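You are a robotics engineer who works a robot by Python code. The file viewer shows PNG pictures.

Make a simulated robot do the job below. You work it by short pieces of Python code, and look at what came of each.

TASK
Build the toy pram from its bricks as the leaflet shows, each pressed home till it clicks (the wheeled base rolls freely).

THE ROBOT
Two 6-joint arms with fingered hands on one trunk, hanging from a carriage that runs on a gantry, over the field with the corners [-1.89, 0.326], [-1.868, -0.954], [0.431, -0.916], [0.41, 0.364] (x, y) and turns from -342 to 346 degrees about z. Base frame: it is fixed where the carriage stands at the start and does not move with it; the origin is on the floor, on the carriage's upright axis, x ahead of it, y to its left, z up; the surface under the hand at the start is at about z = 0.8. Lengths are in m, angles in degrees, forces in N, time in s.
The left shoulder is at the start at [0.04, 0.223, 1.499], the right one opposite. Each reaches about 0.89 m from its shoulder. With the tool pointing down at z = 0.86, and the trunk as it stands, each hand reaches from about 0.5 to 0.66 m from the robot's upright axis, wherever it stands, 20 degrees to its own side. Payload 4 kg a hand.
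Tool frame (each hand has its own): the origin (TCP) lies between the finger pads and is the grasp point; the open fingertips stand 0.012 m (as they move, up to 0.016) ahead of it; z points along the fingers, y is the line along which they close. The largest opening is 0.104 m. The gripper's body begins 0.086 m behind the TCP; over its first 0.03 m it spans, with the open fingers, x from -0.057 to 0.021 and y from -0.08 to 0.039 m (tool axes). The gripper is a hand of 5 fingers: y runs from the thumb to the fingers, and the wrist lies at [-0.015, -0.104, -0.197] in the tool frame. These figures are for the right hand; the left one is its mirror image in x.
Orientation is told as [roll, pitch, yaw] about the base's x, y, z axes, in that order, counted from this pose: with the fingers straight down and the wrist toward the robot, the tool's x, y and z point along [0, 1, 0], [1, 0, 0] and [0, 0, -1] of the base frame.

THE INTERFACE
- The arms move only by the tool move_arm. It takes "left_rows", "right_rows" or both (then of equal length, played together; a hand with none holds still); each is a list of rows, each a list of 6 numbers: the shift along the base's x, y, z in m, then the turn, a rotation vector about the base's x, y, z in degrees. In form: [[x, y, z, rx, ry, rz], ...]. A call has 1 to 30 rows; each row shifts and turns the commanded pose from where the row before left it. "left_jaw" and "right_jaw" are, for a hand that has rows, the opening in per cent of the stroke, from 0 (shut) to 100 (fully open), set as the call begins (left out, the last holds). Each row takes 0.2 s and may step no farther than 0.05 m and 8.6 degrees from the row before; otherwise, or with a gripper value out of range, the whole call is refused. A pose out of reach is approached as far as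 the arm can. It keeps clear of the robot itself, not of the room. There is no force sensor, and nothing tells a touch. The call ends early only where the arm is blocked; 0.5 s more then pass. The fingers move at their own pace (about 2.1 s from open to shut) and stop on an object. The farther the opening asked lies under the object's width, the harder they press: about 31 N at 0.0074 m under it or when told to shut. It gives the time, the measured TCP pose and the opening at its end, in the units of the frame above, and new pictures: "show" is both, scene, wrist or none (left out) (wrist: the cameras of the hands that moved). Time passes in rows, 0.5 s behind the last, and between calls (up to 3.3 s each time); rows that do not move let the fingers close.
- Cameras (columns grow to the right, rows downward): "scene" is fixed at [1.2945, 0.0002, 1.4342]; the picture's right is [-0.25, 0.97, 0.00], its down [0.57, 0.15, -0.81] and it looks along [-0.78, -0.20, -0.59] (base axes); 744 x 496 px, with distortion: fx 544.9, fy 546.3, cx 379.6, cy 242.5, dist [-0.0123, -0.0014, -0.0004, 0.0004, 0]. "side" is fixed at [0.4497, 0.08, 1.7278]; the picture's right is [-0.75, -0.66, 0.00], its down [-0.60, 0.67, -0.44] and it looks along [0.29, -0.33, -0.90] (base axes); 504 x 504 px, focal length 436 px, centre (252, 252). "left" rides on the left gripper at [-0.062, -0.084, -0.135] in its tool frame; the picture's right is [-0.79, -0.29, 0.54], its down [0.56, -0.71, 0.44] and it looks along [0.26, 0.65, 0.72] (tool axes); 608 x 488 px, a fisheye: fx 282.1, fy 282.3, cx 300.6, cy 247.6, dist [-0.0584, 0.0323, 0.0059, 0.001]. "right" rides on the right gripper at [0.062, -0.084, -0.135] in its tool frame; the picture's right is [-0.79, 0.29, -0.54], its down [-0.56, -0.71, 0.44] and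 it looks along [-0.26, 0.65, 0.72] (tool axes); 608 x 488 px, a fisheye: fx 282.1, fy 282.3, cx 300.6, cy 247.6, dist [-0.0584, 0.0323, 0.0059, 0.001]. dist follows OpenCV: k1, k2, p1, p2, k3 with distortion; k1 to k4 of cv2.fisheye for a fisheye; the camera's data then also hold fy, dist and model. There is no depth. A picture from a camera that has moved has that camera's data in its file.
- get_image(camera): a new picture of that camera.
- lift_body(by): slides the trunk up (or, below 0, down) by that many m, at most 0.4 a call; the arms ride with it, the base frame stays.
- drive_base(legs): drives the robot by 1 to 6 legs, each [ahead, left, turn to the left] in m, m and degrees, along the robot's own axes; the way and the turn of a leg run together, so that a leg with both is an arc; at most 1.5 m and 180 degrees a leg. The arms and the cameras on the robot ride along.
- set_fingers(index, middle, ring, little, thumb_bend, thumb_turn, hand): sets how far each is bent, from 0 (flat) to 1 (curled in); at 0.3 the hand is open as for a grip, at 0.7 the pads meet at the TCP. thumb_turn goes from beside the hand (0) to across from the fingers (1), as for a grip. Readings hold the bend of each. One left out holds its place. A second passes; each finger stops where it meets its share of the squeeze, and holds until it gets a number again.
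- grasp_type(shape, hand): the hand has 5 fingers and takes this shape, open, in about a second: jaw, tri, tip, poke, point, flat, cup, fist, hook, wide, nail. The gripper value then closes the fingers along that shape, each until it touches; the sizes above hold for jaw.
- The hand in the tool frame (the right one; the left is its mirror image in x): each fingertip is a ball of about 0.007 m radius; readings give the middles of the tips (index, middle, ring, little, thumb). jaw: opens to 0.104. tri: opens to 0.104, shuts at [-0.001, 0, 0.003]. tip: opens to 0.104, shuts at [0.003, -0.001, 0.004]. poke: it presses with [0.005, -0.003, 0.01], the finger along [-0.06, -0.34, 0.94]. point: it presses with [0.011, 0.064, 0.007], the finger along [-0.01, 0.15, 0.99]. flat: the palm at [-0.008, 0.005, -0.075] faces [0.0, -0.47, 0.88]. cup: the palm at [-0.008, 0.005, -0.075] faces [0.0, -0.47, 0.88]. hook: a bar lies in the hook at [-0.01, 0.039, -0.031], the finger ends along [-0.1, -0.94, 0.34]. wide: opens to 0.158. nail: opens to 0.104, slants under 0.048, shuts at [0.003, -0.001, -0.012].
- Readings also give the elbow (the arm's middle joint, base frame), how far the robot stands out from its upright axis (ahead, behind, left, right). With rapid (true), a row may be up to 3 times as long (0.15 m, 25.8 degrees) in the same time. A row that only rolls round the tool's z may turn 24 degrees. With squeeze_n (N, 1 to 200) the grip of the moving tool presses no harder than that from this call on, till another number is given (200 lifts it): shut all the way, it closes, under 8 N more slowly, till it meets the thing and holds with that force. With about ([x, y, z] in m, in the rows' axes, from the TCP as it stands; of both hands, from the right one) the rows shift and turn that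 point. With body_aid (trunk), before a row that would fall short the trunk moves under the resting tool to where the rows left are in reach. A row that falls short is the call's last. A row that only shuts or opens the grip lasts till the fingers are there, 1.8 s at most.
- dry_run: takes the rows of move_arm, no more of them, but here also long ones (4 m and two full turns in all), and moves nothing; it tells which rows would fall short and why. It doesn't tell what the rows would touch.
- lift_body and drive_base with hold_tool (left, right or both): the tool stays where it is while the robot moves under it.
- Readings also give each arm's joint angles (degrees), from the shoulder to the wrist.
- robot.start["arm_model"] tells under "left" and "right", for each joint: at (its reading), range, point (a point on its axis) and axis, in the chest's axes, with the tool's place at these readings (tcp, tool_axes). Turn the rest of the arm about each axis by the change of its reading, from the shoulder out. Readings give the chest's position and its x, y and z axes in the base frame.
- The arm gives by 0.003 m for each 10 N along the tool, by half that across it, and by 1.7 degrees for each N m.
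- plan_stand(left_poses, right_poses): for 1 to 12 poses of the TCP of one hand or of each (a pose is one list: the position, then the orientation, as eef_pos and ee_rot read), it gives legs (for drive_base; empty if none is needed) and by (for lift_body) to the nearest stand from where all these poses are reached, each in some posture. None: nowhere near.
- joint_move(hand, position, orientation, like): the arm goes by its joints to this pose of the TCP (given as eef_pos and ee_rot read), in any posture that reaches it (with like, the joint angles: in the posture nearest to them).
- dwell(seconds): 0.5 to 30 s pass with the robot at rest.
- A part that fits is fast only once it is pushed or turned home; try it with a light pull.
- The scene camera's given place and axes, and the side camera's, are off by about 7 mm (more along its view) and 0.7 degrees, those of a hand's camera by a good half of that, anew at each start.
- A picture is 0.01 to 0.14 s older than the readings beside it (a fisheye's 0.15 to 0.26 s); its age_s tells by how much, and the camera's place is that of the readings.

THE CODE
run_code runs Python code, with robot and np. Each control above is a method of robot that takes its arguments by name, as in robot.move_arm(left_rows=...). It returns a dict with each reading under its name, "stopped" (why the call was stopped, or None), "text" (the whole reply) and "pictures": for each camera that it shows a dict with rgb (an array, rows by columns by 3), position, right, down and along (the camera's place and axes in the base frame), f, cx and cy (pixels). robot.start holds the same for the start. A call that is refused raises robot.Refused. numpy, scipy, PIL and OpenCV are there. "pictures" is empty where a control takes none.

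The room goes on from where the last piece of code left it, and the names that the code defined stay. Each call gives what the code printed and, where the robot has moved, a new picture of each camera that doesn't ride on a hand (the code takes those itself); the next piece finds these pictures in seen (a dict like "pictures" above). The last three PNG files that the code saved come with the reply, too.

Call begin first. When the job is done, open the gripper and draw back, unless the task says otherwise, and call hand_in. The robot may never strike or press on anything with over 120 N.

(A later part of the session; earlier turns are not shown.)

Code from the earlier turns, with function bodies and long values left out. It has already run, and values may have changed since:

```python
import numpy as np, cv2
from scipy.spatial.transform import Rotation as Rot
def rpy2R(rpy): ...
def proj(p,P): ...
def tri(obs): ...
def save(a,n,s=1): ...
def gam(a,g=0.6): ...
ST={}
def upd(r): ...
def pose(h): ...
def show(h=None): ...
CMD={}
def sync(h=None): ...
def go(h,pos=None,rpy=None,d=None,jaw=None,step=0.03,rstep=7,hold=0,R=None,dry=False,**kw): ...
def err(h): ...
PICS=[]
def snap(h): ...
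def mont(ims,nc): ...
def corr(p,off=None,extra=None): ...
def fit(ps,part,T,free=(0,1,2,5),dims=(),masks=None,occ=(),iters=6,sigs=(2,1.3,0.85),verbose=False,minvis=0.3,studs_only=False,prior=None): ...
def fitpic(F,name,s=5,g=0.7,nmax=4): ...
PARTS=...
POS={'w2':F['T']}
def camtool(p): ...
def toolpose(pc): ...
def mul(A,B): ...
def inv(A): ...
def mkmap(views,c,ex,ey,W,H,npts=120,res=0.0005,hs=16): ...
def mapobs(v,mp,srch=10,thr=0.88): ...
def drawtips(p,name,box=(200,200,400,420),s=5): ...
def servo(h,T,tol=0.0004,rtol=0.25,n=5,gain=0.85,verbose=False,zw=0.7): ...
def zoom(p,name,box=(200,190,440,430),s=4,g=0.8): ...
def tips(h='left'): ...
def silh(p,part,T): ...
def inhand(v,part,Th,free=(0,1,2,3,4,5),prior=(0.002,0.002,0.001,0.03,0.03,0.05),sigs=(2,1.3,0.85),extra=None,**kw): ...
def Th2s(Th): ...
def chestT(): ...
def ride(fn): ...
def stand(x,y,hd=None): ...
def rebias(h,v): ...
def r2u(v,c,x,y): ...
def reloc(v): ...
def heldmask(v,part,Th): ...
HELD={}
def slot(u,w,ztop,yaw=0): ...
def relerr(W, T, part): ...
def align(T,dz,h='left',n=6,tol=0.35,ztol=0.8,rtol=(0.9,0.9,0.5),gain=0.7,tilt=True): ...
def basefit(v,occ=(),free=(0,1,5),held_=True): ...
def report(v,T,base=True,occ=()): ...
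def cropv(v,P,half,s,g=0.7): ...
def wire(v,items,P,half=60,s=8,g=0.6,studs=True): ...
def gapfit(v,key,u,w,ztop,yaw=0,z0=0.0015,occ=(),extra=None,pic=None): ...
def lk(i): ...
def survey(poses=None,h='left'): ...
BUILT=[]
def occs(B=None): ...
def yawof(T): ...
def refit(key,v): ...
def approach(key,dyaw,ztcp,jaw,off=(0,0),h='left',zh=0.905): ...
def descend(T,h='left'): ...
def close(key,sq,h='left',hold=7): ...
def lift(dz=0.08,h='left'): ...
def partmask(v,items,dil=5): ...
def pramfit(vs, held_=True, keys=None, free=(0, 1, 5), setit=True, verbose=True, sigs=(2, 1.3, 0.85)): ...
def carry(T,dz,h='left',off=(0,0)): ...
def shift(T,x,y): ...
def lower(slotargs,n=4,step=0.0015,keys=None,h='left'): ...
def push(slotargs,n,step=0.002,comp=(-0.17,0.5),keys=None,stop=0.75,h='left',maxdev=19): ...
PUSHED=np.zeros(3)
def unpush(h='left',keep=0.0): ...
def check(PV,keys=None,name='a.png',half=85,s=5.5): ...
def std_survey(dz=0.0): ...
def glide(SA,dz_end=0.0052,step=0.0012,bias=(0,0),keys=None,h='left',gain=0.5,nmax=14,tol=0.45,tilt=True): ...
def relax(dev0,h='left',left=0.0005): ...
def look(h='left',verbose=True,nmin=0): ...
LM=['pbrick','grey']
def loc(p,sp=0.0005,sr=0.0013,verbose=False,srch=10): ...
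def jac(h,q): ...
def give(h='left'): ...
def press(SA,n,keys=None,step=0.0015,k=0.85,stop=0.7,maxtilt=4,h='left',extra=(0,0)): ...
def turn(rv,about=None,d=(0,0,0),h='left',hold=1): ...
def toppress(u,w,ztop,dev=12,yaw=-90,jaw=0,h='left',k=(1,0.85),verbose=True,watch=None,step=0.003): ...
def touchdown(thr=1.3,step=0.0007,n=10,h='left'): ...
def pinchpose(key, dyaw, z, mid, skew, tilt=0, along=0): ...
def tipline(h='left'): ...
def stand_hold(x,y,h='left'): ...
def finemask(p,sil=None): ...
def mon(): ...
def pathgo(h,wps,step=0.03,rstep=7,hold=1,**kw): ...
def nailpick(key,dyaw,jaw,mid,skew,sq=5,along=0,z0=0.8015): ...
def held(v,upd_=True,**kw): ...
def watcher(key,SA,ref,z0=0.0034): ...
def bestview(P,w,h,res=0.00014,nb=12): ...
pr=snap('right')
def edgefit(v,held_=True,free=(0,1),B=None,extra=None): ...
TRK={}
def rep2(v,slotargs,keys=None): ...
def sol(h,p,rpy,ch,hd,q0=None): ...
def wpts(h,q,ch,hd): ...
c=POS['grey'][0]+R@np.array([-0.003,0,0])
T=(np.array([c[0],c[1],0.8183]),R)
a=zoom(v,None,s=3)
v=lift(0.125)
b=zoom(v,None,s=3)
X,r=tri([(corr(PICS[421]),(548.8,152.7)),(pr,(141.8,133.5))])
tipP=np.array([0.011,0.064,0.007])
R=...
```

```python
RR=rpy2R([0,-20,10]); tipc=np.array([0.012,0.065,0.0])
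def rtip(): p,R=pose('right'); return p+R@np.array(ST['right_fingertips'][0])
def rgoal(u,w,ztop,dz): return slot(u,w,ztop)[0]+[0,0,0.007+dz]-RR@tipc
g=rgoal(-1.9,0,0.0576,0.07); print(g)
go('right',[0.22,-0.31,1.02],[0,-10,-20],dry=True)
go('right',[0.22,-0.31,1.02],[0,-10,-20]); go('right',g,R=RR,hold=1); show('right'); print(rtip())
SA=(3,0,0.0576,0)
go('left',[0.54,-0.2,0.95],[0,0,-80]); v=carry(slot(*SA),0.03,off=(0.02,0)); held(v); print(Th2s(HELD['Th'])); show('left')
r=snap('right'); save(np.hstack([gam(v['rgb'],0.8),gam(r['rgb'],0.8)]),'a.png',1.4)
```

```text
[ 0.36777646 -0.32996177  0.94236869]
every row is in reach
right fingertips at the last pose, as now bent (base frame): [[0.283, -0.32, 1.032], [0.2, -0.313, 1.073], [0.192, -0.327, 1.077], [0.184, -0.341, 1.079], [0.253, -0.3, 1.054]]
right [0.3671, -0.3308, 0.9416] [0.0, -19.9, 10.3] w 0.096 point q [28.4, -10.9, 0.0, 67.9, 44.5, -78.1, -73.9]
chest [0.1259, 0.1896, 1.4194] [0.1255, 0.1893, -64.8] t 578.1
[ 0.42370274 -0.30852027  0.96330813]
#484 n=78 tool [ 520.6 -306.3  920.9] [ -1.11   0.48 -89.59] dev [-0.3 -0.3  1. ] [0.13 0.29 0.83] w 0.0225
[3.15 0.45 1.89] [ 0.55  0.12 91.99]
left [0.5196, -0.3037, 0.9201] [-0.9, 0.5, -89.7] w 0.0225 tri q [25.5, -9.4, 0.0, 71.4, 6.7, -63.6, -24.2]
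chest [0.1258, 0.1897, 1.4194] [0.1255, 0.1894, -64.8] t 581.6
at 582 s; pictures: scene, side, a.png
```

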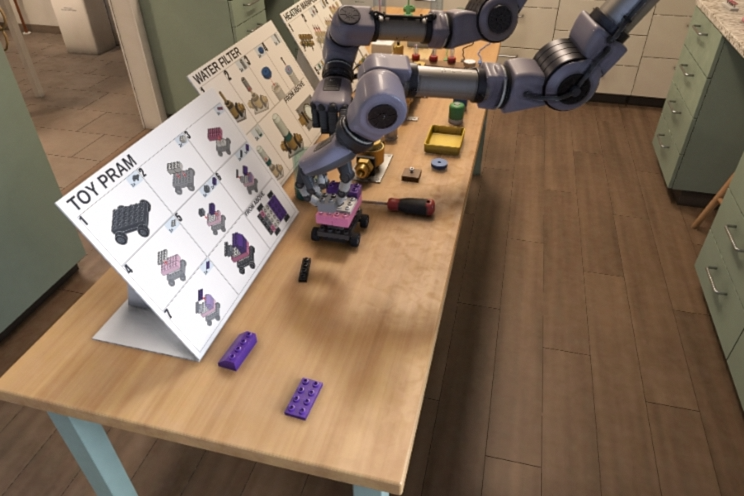

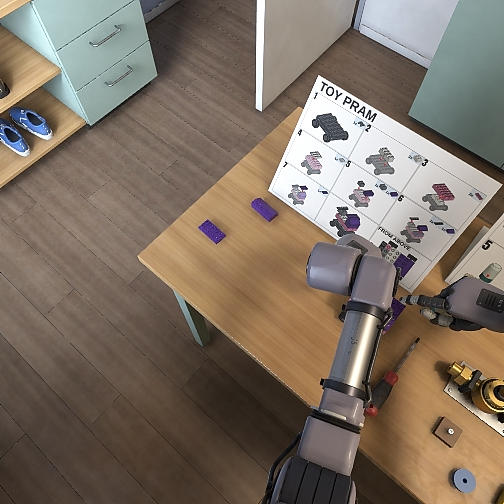

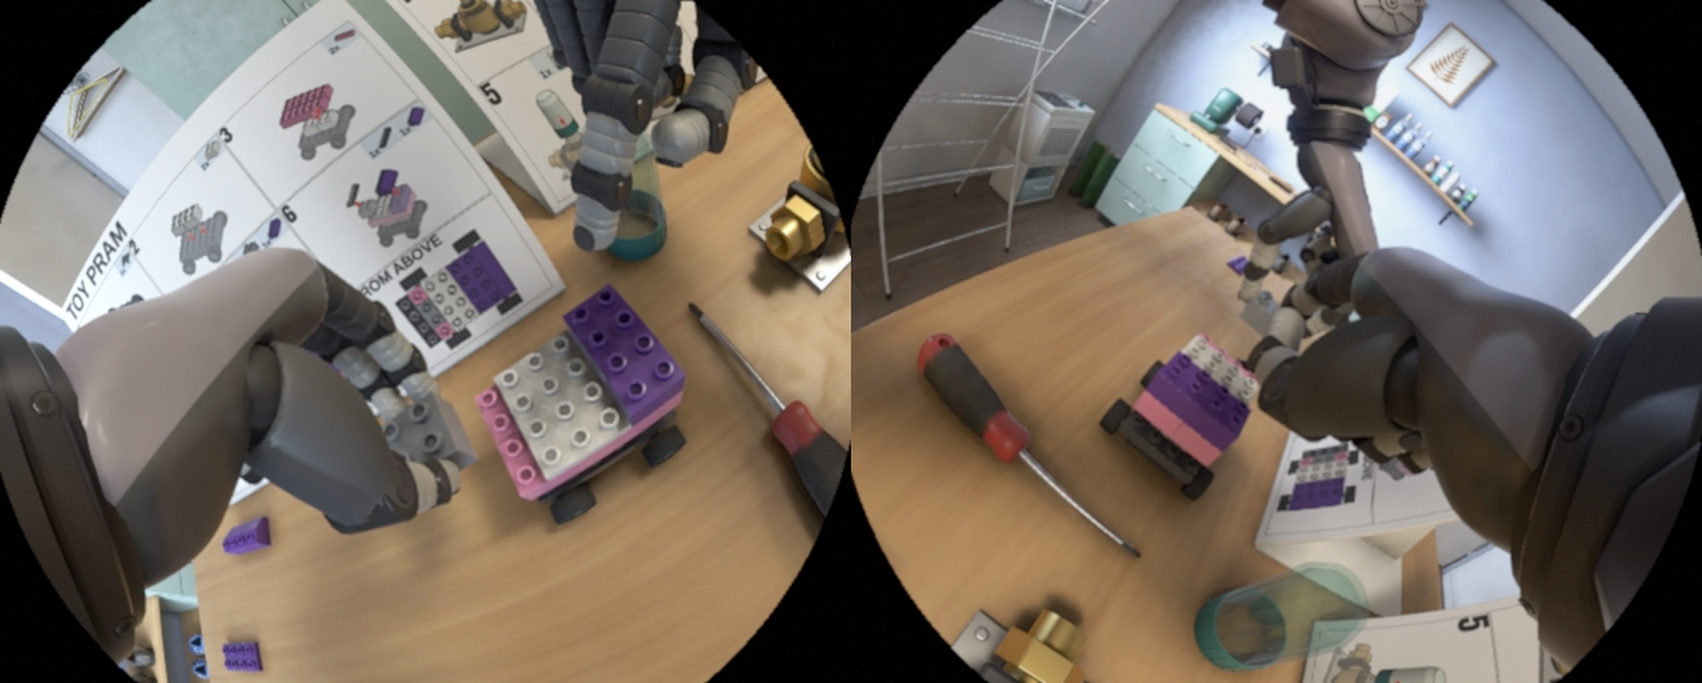

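```python
pramfit([v],keys=['wplate','pbrick','pink2','pink1'])
go('right',rgoal(-1.9,0,0.0576,0.009),R=RR,hold=2,step=0.015); v=look(); print(rtip(),slot(-1.9,0,0.0576)[0],err('right'))
def mark(v,pts,P,half=60,s=8):
    a=cropv(v,P,half,s).copy(); c=np.round(proj(v,P)[0])
    for X,rad in pts:
        u=(proj(v,X)[0]-c+half+.5)*s; rr=rad/np.linalg.norm(np.array(X)-v['position'])*282*s
        cv2.circle(a,(int(u[0]),int(u[1])),int(max(rr,2)),(0,255,0),1)
    return a
r=corr(snap('right'))
P=slot(-2,0,0.0576)[0]
save(np.hstack([mark(x,[(rtip(),0.007),(P,0.0005)]+[(slot(u,w,0.062)[0],0.002) for u in(-1.5,-2.5) for w in(-1.5,-.5,.5,1.5)],P) for x in (v,r)]),'a.png')
G=mul(slot(*SA),inv(HELD['Th'])); go('left',G[0],R=G[1],dry=True);
```

```text
pink1 [-0.17  0.29  0.  ] -0.27 sd [0.18 0.4 ] 0.57
    pink2 [-0.31  0.14  0.  ] 0.25 sd [0.15 0.4 ] 0.53
    wplate [-0.02  0.17  0.  ] 0.24 sd [0.09 0.09] 0.18
    pbrick [-0.22  0.18  0.  ] 0.11 sd [0.09 0.08] 0.2
  pram [ 456.08 -307.02  830.  ] [0.   0.   0.73] moved [-0.17  0.21] 0.14
#486 n=83 tool [ 519.5 -305.   921. ] [ -0.93   0.23 -89.62] dev [-1.1  1.3  0.1] [-0.25 -0.19 -0.02] w 0.0225
[ 0.42236538 -0.30662706  0.90291225] [ 0.42567813 -0.30740555  0.8876    ] (array([-1.8,  0.9, -0.3]), array([ 0. , -0. ,  0.3]))
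every row is in reach
left fingertips at the last pose, as now bent (base frame): [[0.493, -0.325, 0.885], [0.51, -0.325, 0.885], [0.528, -0.302, 0.954], [0.544, -0.299, 0.96], [0.501, -0.285, 0.886]]
at 583 s; pictures: scene, side, a.png
```

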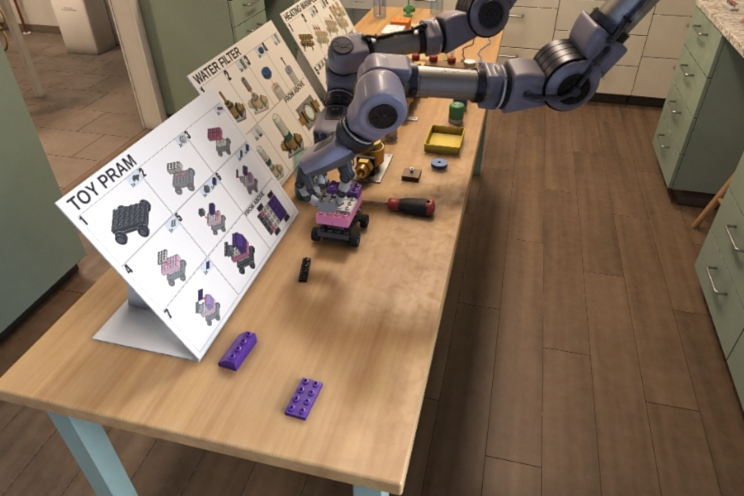

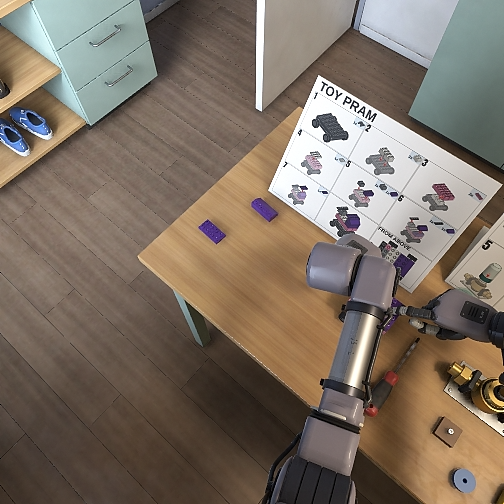

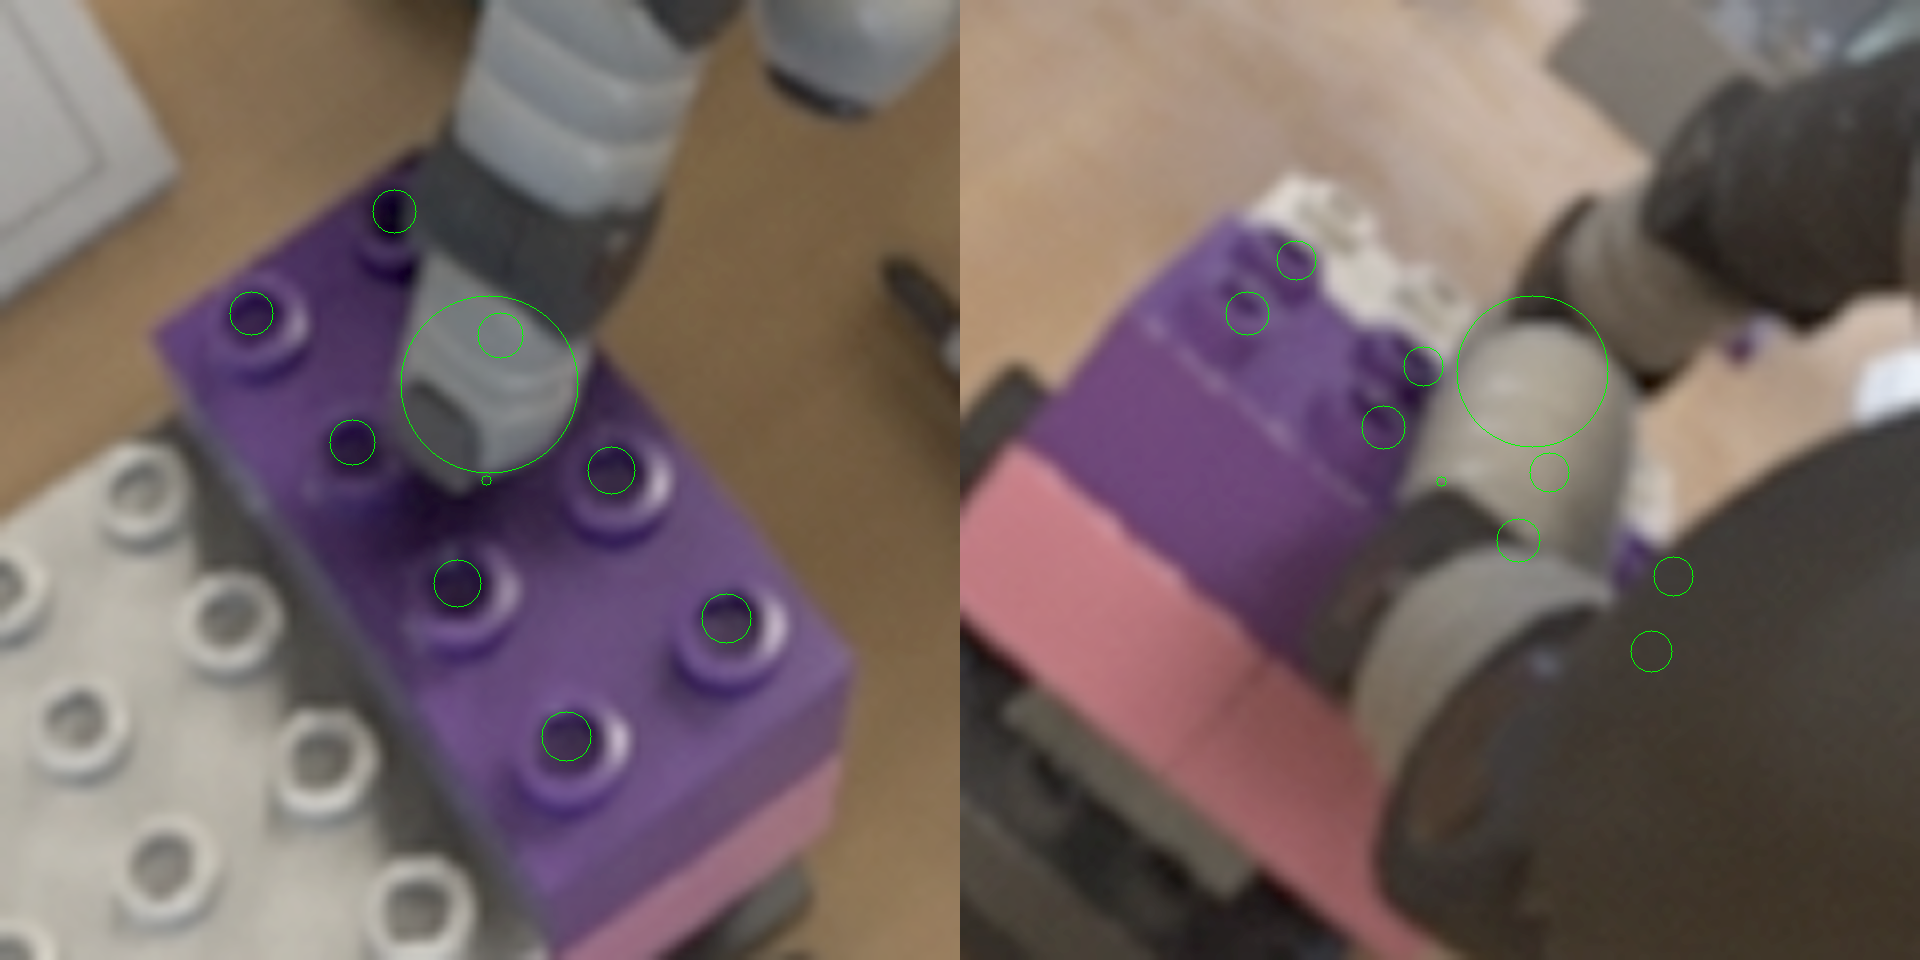

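```python
src='''
def wtrack(v,key='wplate',held_=True,free=(0,1,5),extra=None,setit=False):
    b=[b for b in BUILT if b[0]==key][0]; B0=POS['base']; B=TRK.get('B',B0); rel=lambda s:mul(B,mul(inv(B0),slot(*s)))
    m=finemask(v['raw'])
    if held_: m=m&~partmask(v,[(HELD['part'],mul(v['tool'],HELD['Th']))],7)
    if extra is not None: m=m&extra
    oc=[(PARTS[c[0]],rel(c[1:])) for c in BUILT if c[3]>b[3]]
    F=fit([v],PARTS[key],rel(b[1:]),masks=[m],occ=oc,studs_only=True,free=free,minvis=0.03,prior=(.004,.004,.002,.03,.03,.03),iters=5)
    TRK['F']=F; return mul(F['T'],inv(mul(inv(B0),slot(*b[1:]))))
'''
open('lib32.py','w').write(src); exec(src); TRK.clear()
print(give('right'))
go('right',d=[0.001,0,-0.002],hold=1)
for i in range(6):
    go('right',d=[0,0,-0.002],hold=1); v=look(verbose=False); B=wtrack(v)
    print((rtip()*1e3).round(1),err('right')[0],ST['right_bend'][0],np.array(ST['right_fingertips'][0])*1e3,'pram',((B[0]-POS['base'][0])*1e3).round(2),round(yawof(B),2))
    if err('right')[0][2]>2.5: break
save(mark(v,[(rtip(),0.007),(P,0.0005)],P),'a.png')
```

```text
(array([ 0.6201446 , -0.54946318,  1.        ]), np.float64(0.7793535551143169))
[ 425.1 -307.2  899.5] [-0.1  0.3  0.3] 0.29 [11.8 63.5 -0.1] pram [ 0.19 -0.11  0.  ] 0.65
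[ 424.5 -307.1  897.1] [-0.7  0.4 -0.1] 0.29 [11.8 63.5 -0.1] pram [ 0.17 -0.12  0.  ] 0.67
[ 424.  -306.9  897.9] [-1.1  0.6  1.6] 0.28 [11.9 63.8 -1. ] pram [-0.92 -0.12  0.  ] 0.52
[ 425.8 -305.9  896.3] [-0.   0.9  2.2] 0.27 [12.5 64.5 -0.6] pram [ 0.71 -0.14  0.  ] 0.7
[ 426.6 -306.7  895.5] [1.  0.  2.9] 0.27 [12.5 64.5 -0.6] pram [ 1.54 -0.15  0.  ] 0.68
at 586 s; pictures: scene, side, a.png
```

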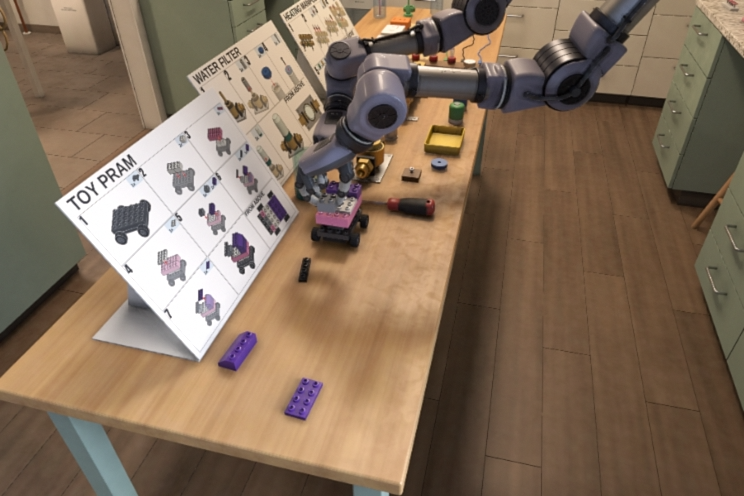

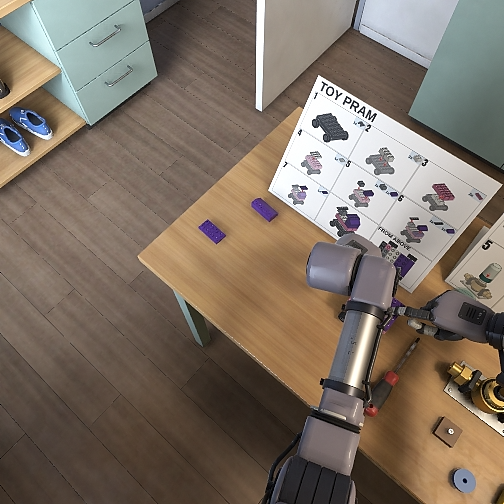

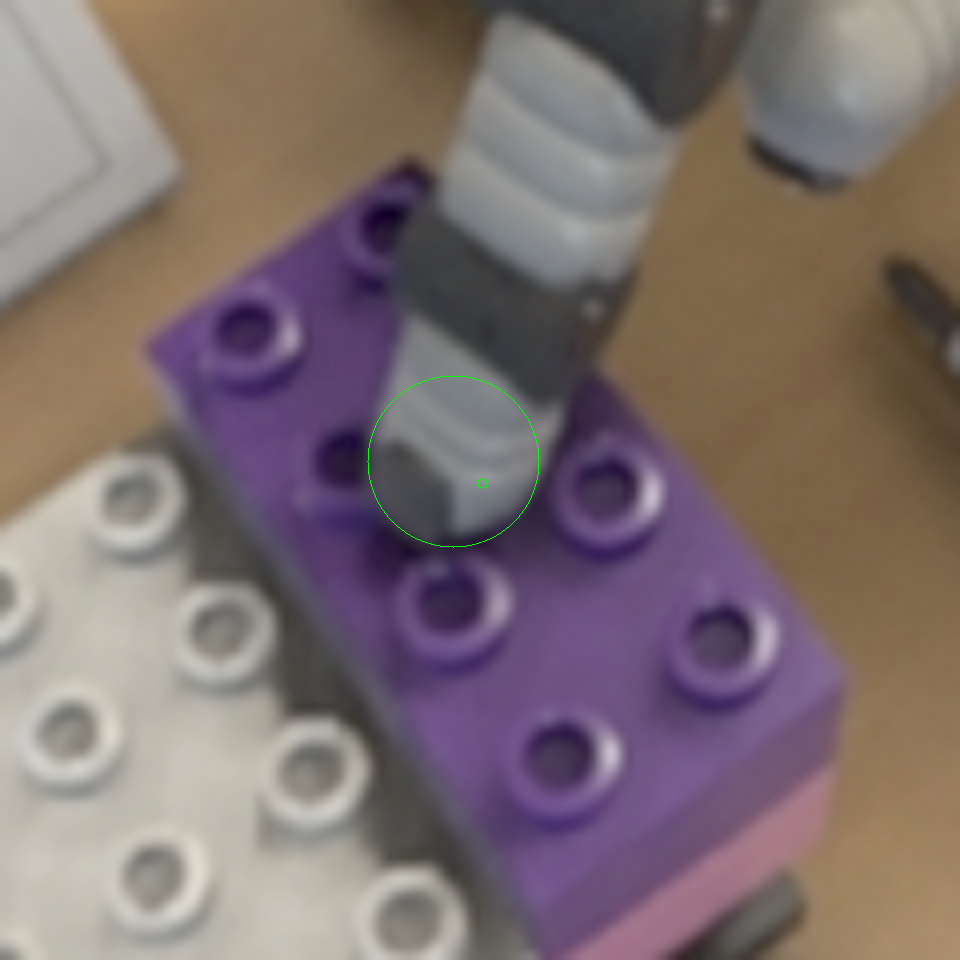

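```python
go('right',d=[-0.0015,0.001,-0.002],hold=2); v=look(verbose=False); B=wtrack(v); print(err('right')[0],ST['right_bend'][0],'pram',((B[0]-POS['base'][0])*1e3).round(2),round(yawof(B),2))
src='''
def rep3(v,slotargs):
    W=held(v); B0=POS['base']; B=wtrack(v,TRK.get('key','wplate'),free=TRK.get('free',(0,1,5)),extra=TRK.get('mask')); TRK['B']=B
    T=mul(B,mul(inv(B0),slot(*slotargs))); d,r=relerr(W,T,HELD['part'])
    ray=W[0]-np.array(v['position']); ray=B[1].T@ray/-ray[2]
    t=(d[:2]@ray[:2])/(ray[:2]@ray[:2]); zl=d[2]+t
    print(f"#{v['id']} n{v['n']} rel",d.round(2),'zlock',round(zl,2),r.round(1),'dev',v['dev'].round(1),'inhand',Th2s(HELD['Th']),'pram',((B[0]-B0[0])*1e3)[:2].round(1),round(yawof(B)-yawof(B0),2))
    return d,r,zl,B
_rep2b=globals().get('_rep2b',rep2)
def rep2(v,slotargs,keys=None): return rep3(v,slotargs) if keys=='trk' else _rep2b(v,slotargs,keys)
'''
open('lib33.py','w').write(src); exec(src)
POS['base']=B; TRK.clear()
v=carry(slot(*SA),0.014,off=(0.001,0))
v=glide(SA,dz_end=0.0078,bias=(0.9,0),keys='trk',step=0.002,nmax=7); zoom(v,'a.png',box=(220,190,460,430)); fitpic(HELD['F'],'b.png')
```

```text
[ 2.  -0.8  5.3] 0.28 pram [-0.46 -0.13  0.  ] 0.68
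#494 n=62 tool [ 501.3 -306.4  902.8] [  0.17  -0.68 -91.44] dev [-0.2 -0.3 -0.7] [-0.13 -0.02 -0.13] w 0.0227
#495 n62 rel [ 1.26 -0.34 13.23] zlock 14.55 [-0.1 -0.6 -0.1] dev [0.1 0.1 0.2] inhand [3.21 0.5  2.16] [ 0.64 -0.46 92.05] pram [-0.1  0.1] 0.0
#496 n61 rel [ 0.16  1.16 12.38] zlock 11.3 [ 0.4  0.3 -0.2] dev [-0.2  0.7  0.6] inhand [ 2.78 -0.01  1.44] [ 1.16  0.41 91.87] pram [-0.1  0. ] -0.08
#497 n59 rel [ 1.1   0.75 10.18] zlock 10.24 [ 0.6  0.2 -0.1] dev [-0.4  0.7  0.3] inhand [ 2.72 -0.09  1.3 ] [ 1.31  0.37 91.88] pram [-0.9  0. ] -0.11
#498 n59 rel [0.71 0.14 8.1 ] zlock 8.5 [ 0.7  0.2 -0.3] dev [-0.6  0.2 -0.1] inhand [ 2.62 -0.23  1.04] [ 1.45  0.3  91.67] pram [-0.9  0.1] -0.17
at 592 s; pictures: scene, side, a.png, b.png
```

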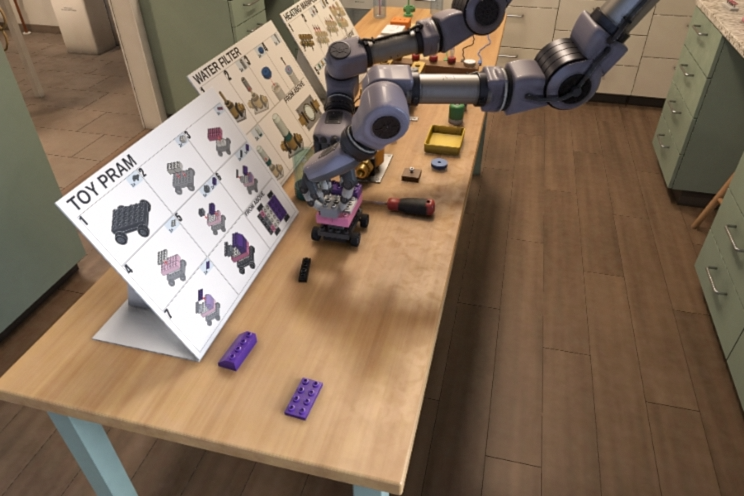

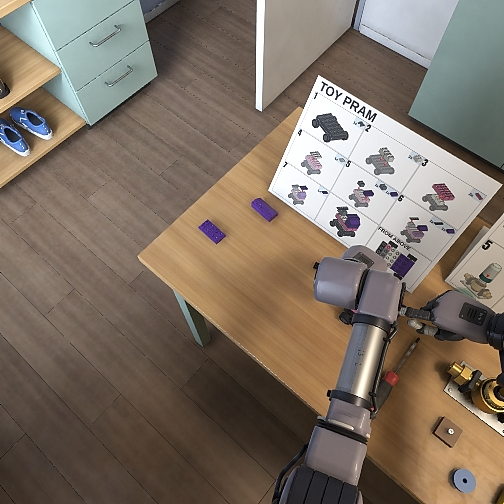

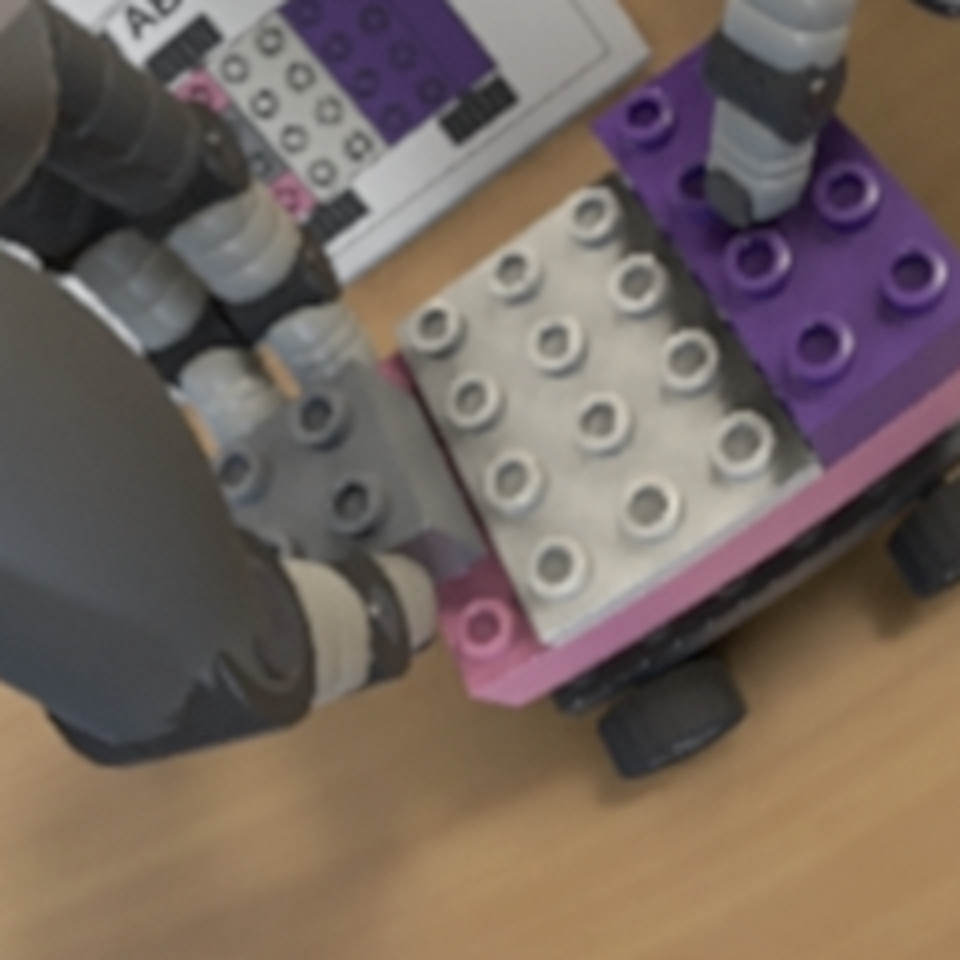

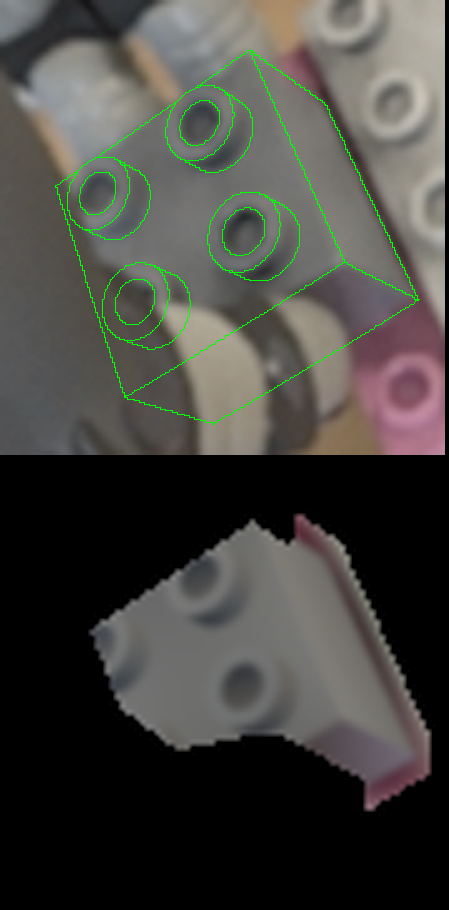

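```python
v=glide(SA,dz_end=0.0052,bias=(0.5,0.1),keys='trk',step=0.001,nmax=7,tol=0.4,tilt=False)
v=glide(SA,dz_end=0.0050,bias=(0.0,0.1),keys='trk',step=0.001,nmax=4,tol=0.35,tilt=False)
dev0=v['dev'].copy()
v=lower(SA,3,step=0.001,keys='trk'); zoom(v,'a.png',box=(220,190,460,430))
```

```text
#499 n59 rel [0.7  0.17 8.13] zlock 8.49 [ 0.7  0.2 -0.2] dev [-0.6  0.2 -0.1] inhand [ 2.6  -0.25  1.01] [ 1.44  0.29 91.69] pram [-0.9  0.1] -0.19
#500 n59 rel [ 0.76 -0.46  8.12] zlock 9.18 [ 0.7  0.1 -0.3] dev [-0.2 -0.4  0.8] inhand [ 2.56 -0.29  0.9 ] [ 1.39  0.25 91.7 ] pram [-0.6  0. ] -0.14
#501 n59 rel [ 0.79 -0.91  5.78] zlock 7.33 [ 0.3 -0.4 -0.4] dev [-0.5 -0.4  0.2] inhand [2.93 0.18 1.61] [ 1.02 -0.22 91.7 ] pram [-0.6  0. ] -0.03
#502 n59 rel [ 0.16 -0.55  6.09] zlock 6.78 [ 0.5 -0.  -0.2] dev [-0.4 -0.9  0.7] inhand [ 2.71 -0.07  1.27] [ 1.2   0.1  91.85] pram [-0.4  0. ] -0.08
#503 n61 rel [0.23 0.15 4.67] zlock 4.69 [ 0.1 -0.  -0.3] dev [-0.7  0.   0.7] inhand [2.93 0.31 1.81] [ 0.81  0.12 91.79] pram [-0.4  0. ] -0.07
#504 n61 rel [ 0.39 -0.02  4.43] zlock 4.76 [-0.1  0.1 -0.3] dev [-0.6 -0.   0.6] inhand [2.98 0.37 1.92] [ 0.71  0.25 91.79] pram [-0.4  0.1] -0.07
#505 n60 rel [ 0.65 -0.03  4.63] zlock 5.16 [-0.   0.3 -0.3] dev [-0.4 -0.1  0.1] inhand [2.94 0.31 1.85] [ 0.75  0.4  91.81] pram [-0.8  0.1] -0.01
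#506 n58 rel [-0.14  0.54  5.46] zlock 4.8 [0.2 0.2 0.1] dev [-0.6 -0.1  0.6] inhand [2.8  0.08 1.54] [ 0.96  0.4  92.  ] pram [-0.6  0. ] -0.16
#507 n58 rel [-0.26  0.38  5.5 ] zlock 4.9 [ 0.   0.1 -0.2] dev [-1.   0.1  0.7] inhand [2.86 0.16 1.58] [ 0.77  0.25 91.8 ] pram [-0.7  0. ] -0.11
#508 n60 rel [ 0.04 -0.16  4.83] zlock 5.04 [ 0.2  0.2 -0.3] dev [-0.7 -0.3  1. ] inhand [2.78 0.08 1.48] [ 0.89  0.33 91.78] pram [-0.6  0. ] -0.07
#509 n59 rel [ 0.22 -0.61  3.02] zlock 3.82 [ 0.1 -0.  -0.1] dev [-0.7 -0.7  0.4] inhand [2.95 0.2  1.69] [ 0.8   0.13 91.93] pram [-0.6  0. ] -0.09
#510 n59 rel [ 0.31 -0.67  2.74] zlock 3.67 [-0.  -0.7 -0.3] dev [-0.8 -0.6  1.2] inhand [2.99 0.34 1.8 ] [ 0.68 -0.49 91.65] pram [-0.6 -0. ] -0.14
at 599 s; pictures: scene, side, a.png
```

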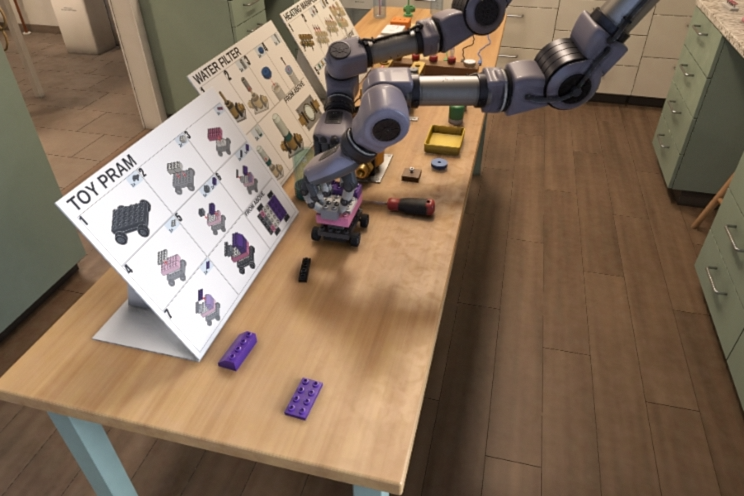

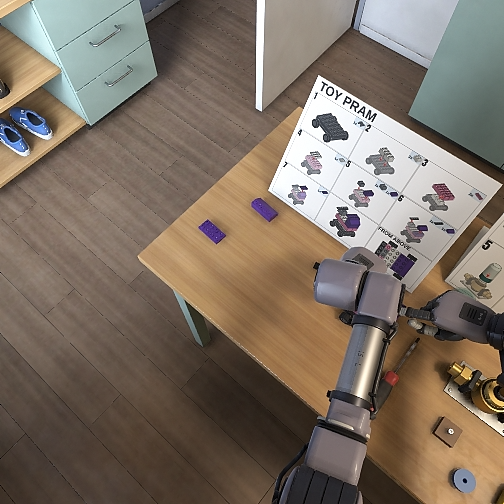

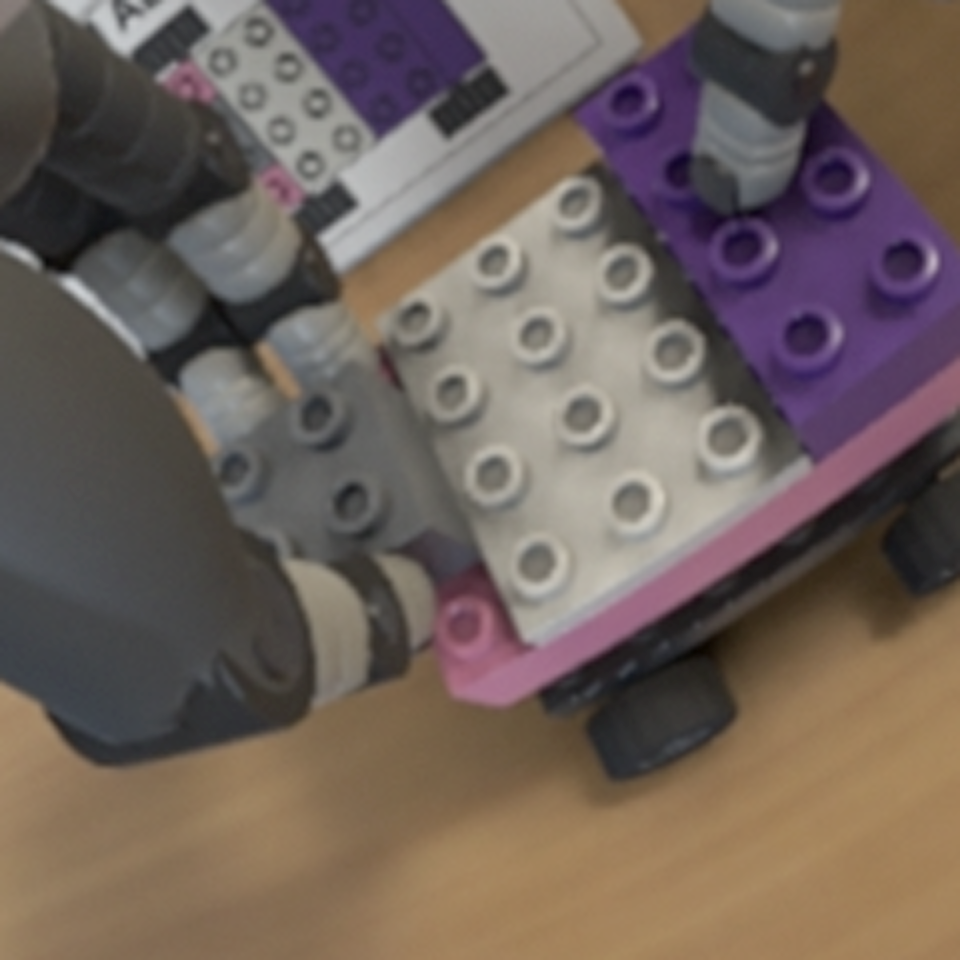

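```python
PUSHED[:]=0; print(give())
v=press(SA,6,keys='trk',step=0.0011,k=0.85,stop=0.7,maxtilt=3); zoom(v,'a.png',box=(220,190,460,430)); tips(); print(err('right'))
```

```text
(array([ 0.2533841 , -0.65164989,  1.        ]), np.float64(0.9067114686376165))
#511 n60 rel [ 0.94 -1.24  1.67] zlock 3.67 [-0.4 -0.6 -0.3] dev [-0.4 -1.4  1.5] inhand [3.27 0.43 2.07] [ 0.39 -0.42 91.91] pram [-0.8  0. ] 0.04
#512 n60 rel [ 0.73 -1.09  1.73] zlock 3.4 [-0.6 -0.6 -0.2] dev [-0.6 -1.8  2.4] inhand [3.12 0.38 1.88] [ 0.29 -0.42 91.86] pram [-1.2  0.1] -0.1
#513 n59 rel [ 0.78 -1.18  1.4 ] zlock 3.21 [-0.8  0.4  0.1] dev [ 0.  -2.4  3.3] inhand [3.35 0.48 2.  ] [ 0.07  0.55 92.19] pram [-0.9  0. ] -0.05
#514 n58 rel [ 0.92 -1.3   0.42] zlock 2.44 [-1.2 -0.   0.2] dev [ 0.3 -2.8  3.7] inhand [3.53 0.68 2.27] [-0.17  0.16 92.29] pram [-0.7  0. ] 0.03
#515 n58 rel [ 0.77 -1.43 -0.33] zlock 1.72 [-1.4  0.7  0.1] dev [ 0.5 -3.5  3.9] inhand [3.36 0.57 2.12] [-0.24  0.82 92.26] pram [-1.  0.] 0.08
#516 n58 rel [ 0.33 -0.78 -0.89] zlock 0.15 [-0.6  0.6  0.2] dev [ 0.7 -4.1  3.7] inhand [3.02 0.16 1.34] [ 0.52  0.79 92.38] pram [-0.9  0.1] 0.05
left tips [[-7.5, 18.9, 3.9], [9.8, 19.7, 4.1], [-0.7, -21.8, 2.7]] w 0.0227 bend [0.61, 0.61, 1.0, 1.0, 0.59, 1.0]
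(array([ 2. , -0.5,  5.3]), array([ 0.21, -1.18,  0.5 ]))
at 602 s; pictures: scene, side, a.png
```

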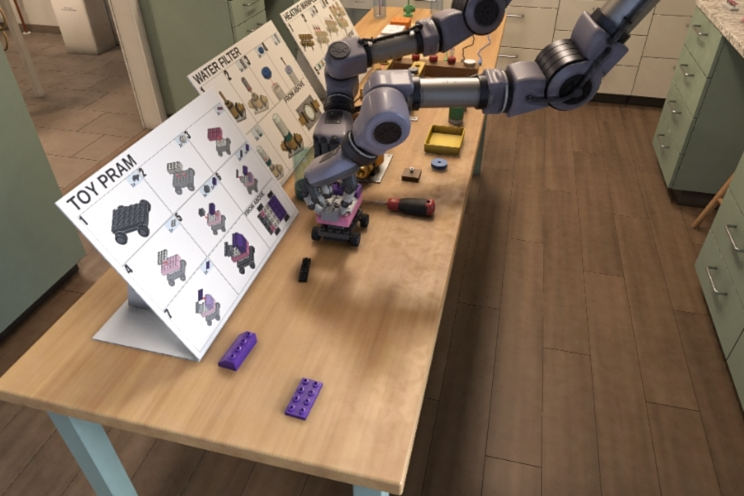

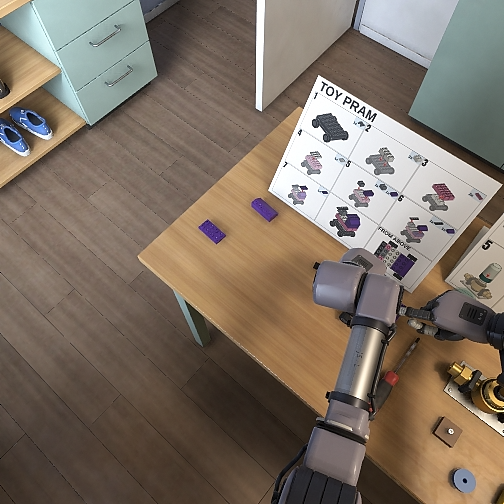

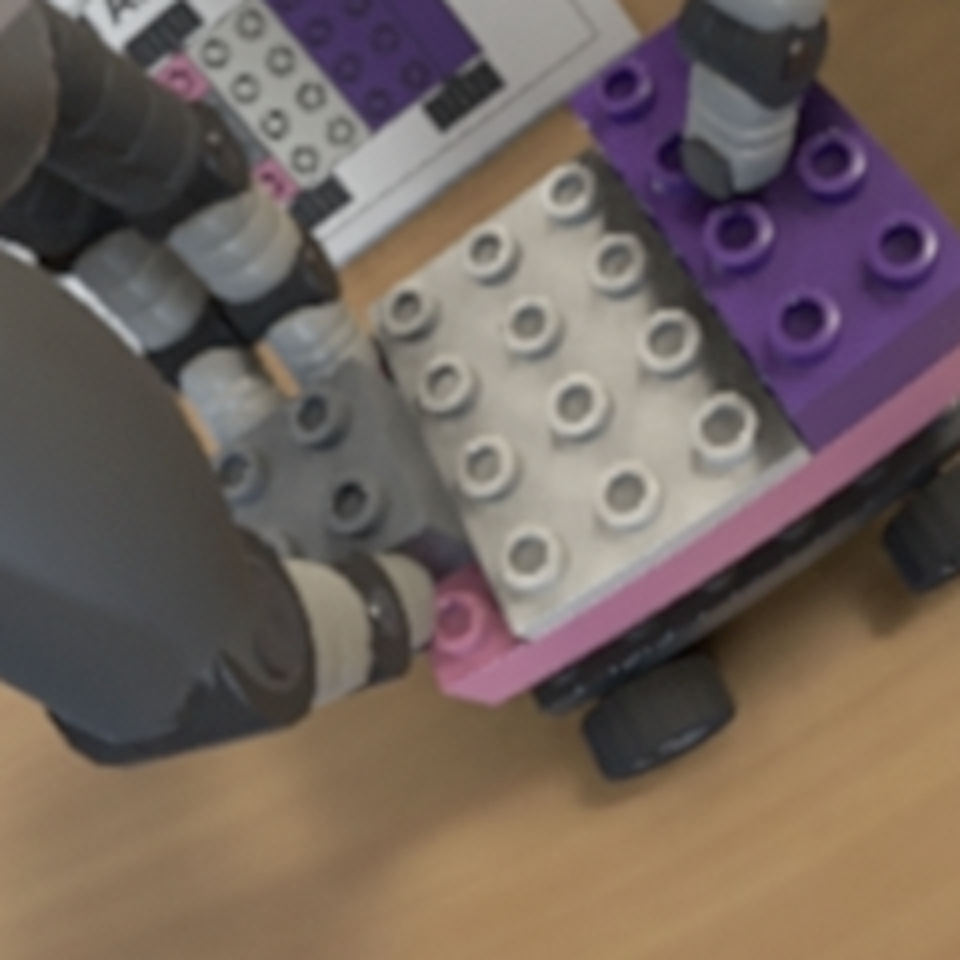

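```python
v=press(SA,2,keys='trk',step=0.001,k=0.85,stop=-5,maxtilt=3)
v=relax([-0.6,-0.3,0.4]); rep2(v,SA,'trk')
go('left',jaw=46,hold=3); v=look(); go('left',d=[0,0,0.025],step=0.008); go('left',d=[0.03,0,0.01])
POS['base']=TRK.pop('B'); BUILT.append(('grey',)+SA)
go('right',d=[0.003,-0.001,0.005],step=0.003); go('right',d=[0,0,0.045],step=0.01); v=look(); zoom(v,'a.png',box=(220,190,500,430),s=4); show()
```

```text
#517 n58 rel [ 0.26 -0.37 -0.47] zlock 0.11 [-0.2 -0.3 -0. ] dev [ 1.  -4.6  4.6] inhand [ 2.9  -0.05  0.82] [ 1.02  0.04 92.17] pram [-0.6  0.1] 0.15
#518 n60 rel [-0.07  0.39  0.31] zlock -0.14 [ 0.2 -0.2  0.4] dev [ 1.1 -5.   5.6] inhand [ 2.59 -0.48  0.02] [ 1.39  0.13 92.54] pram [-0.7  0.1] 0.07
#520 n=58 tool [ 500.6 -306.8  888.4] [  0.18  -0.77 -91.43] dev [-0.2 -0.6  1.3] [-0.09 -0.37 -0.23] w 0.0228
#520 n58 rel [-0.3   0.47  0.55] zlock -0.16 [ 0.6  0.  -0.1] dev [-0.2 -0.6  1.3] inhand [ 2.33 -0.72  0.23] [ 1.37  0.16 92.19] pram [-0.4  0. ] 0.2
#521 n=56 tool [ 501.1 -306.8  887. ] [  0.16  -0.73 -91.42] dev [ 0.3 -0.6 -0. ] [-0.05 -0.36 -0.22] w 0.0482
#522 n=78 tool [ 531.1 -305.5  922.6] [  0.12  -0.7  -91.46] dev [0.3 0.8 0.6] [-0.02 -0.31 -0.26] w 0.0478
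left [0.5311, -0.3045, 0.9219] [0.0, -0.6, -91.5] w 0.0478 tri q [25.9, -8.0, 0.0, 71.3, 8.9, -63.1, -27.0]
right [0.3695, -0.3297, 0.9166] [0.0, -19.9, 10.2] w 0.0958 point q [29.2, -10.6, 0.0, 62.2, 45.5, -74.5, -77.3]
chest [0.127, 0.1898, 1.4189] [0.1255, 0.1893, -64.8] t 611.5
at 611 s; pictures: scene, side, a.png
```

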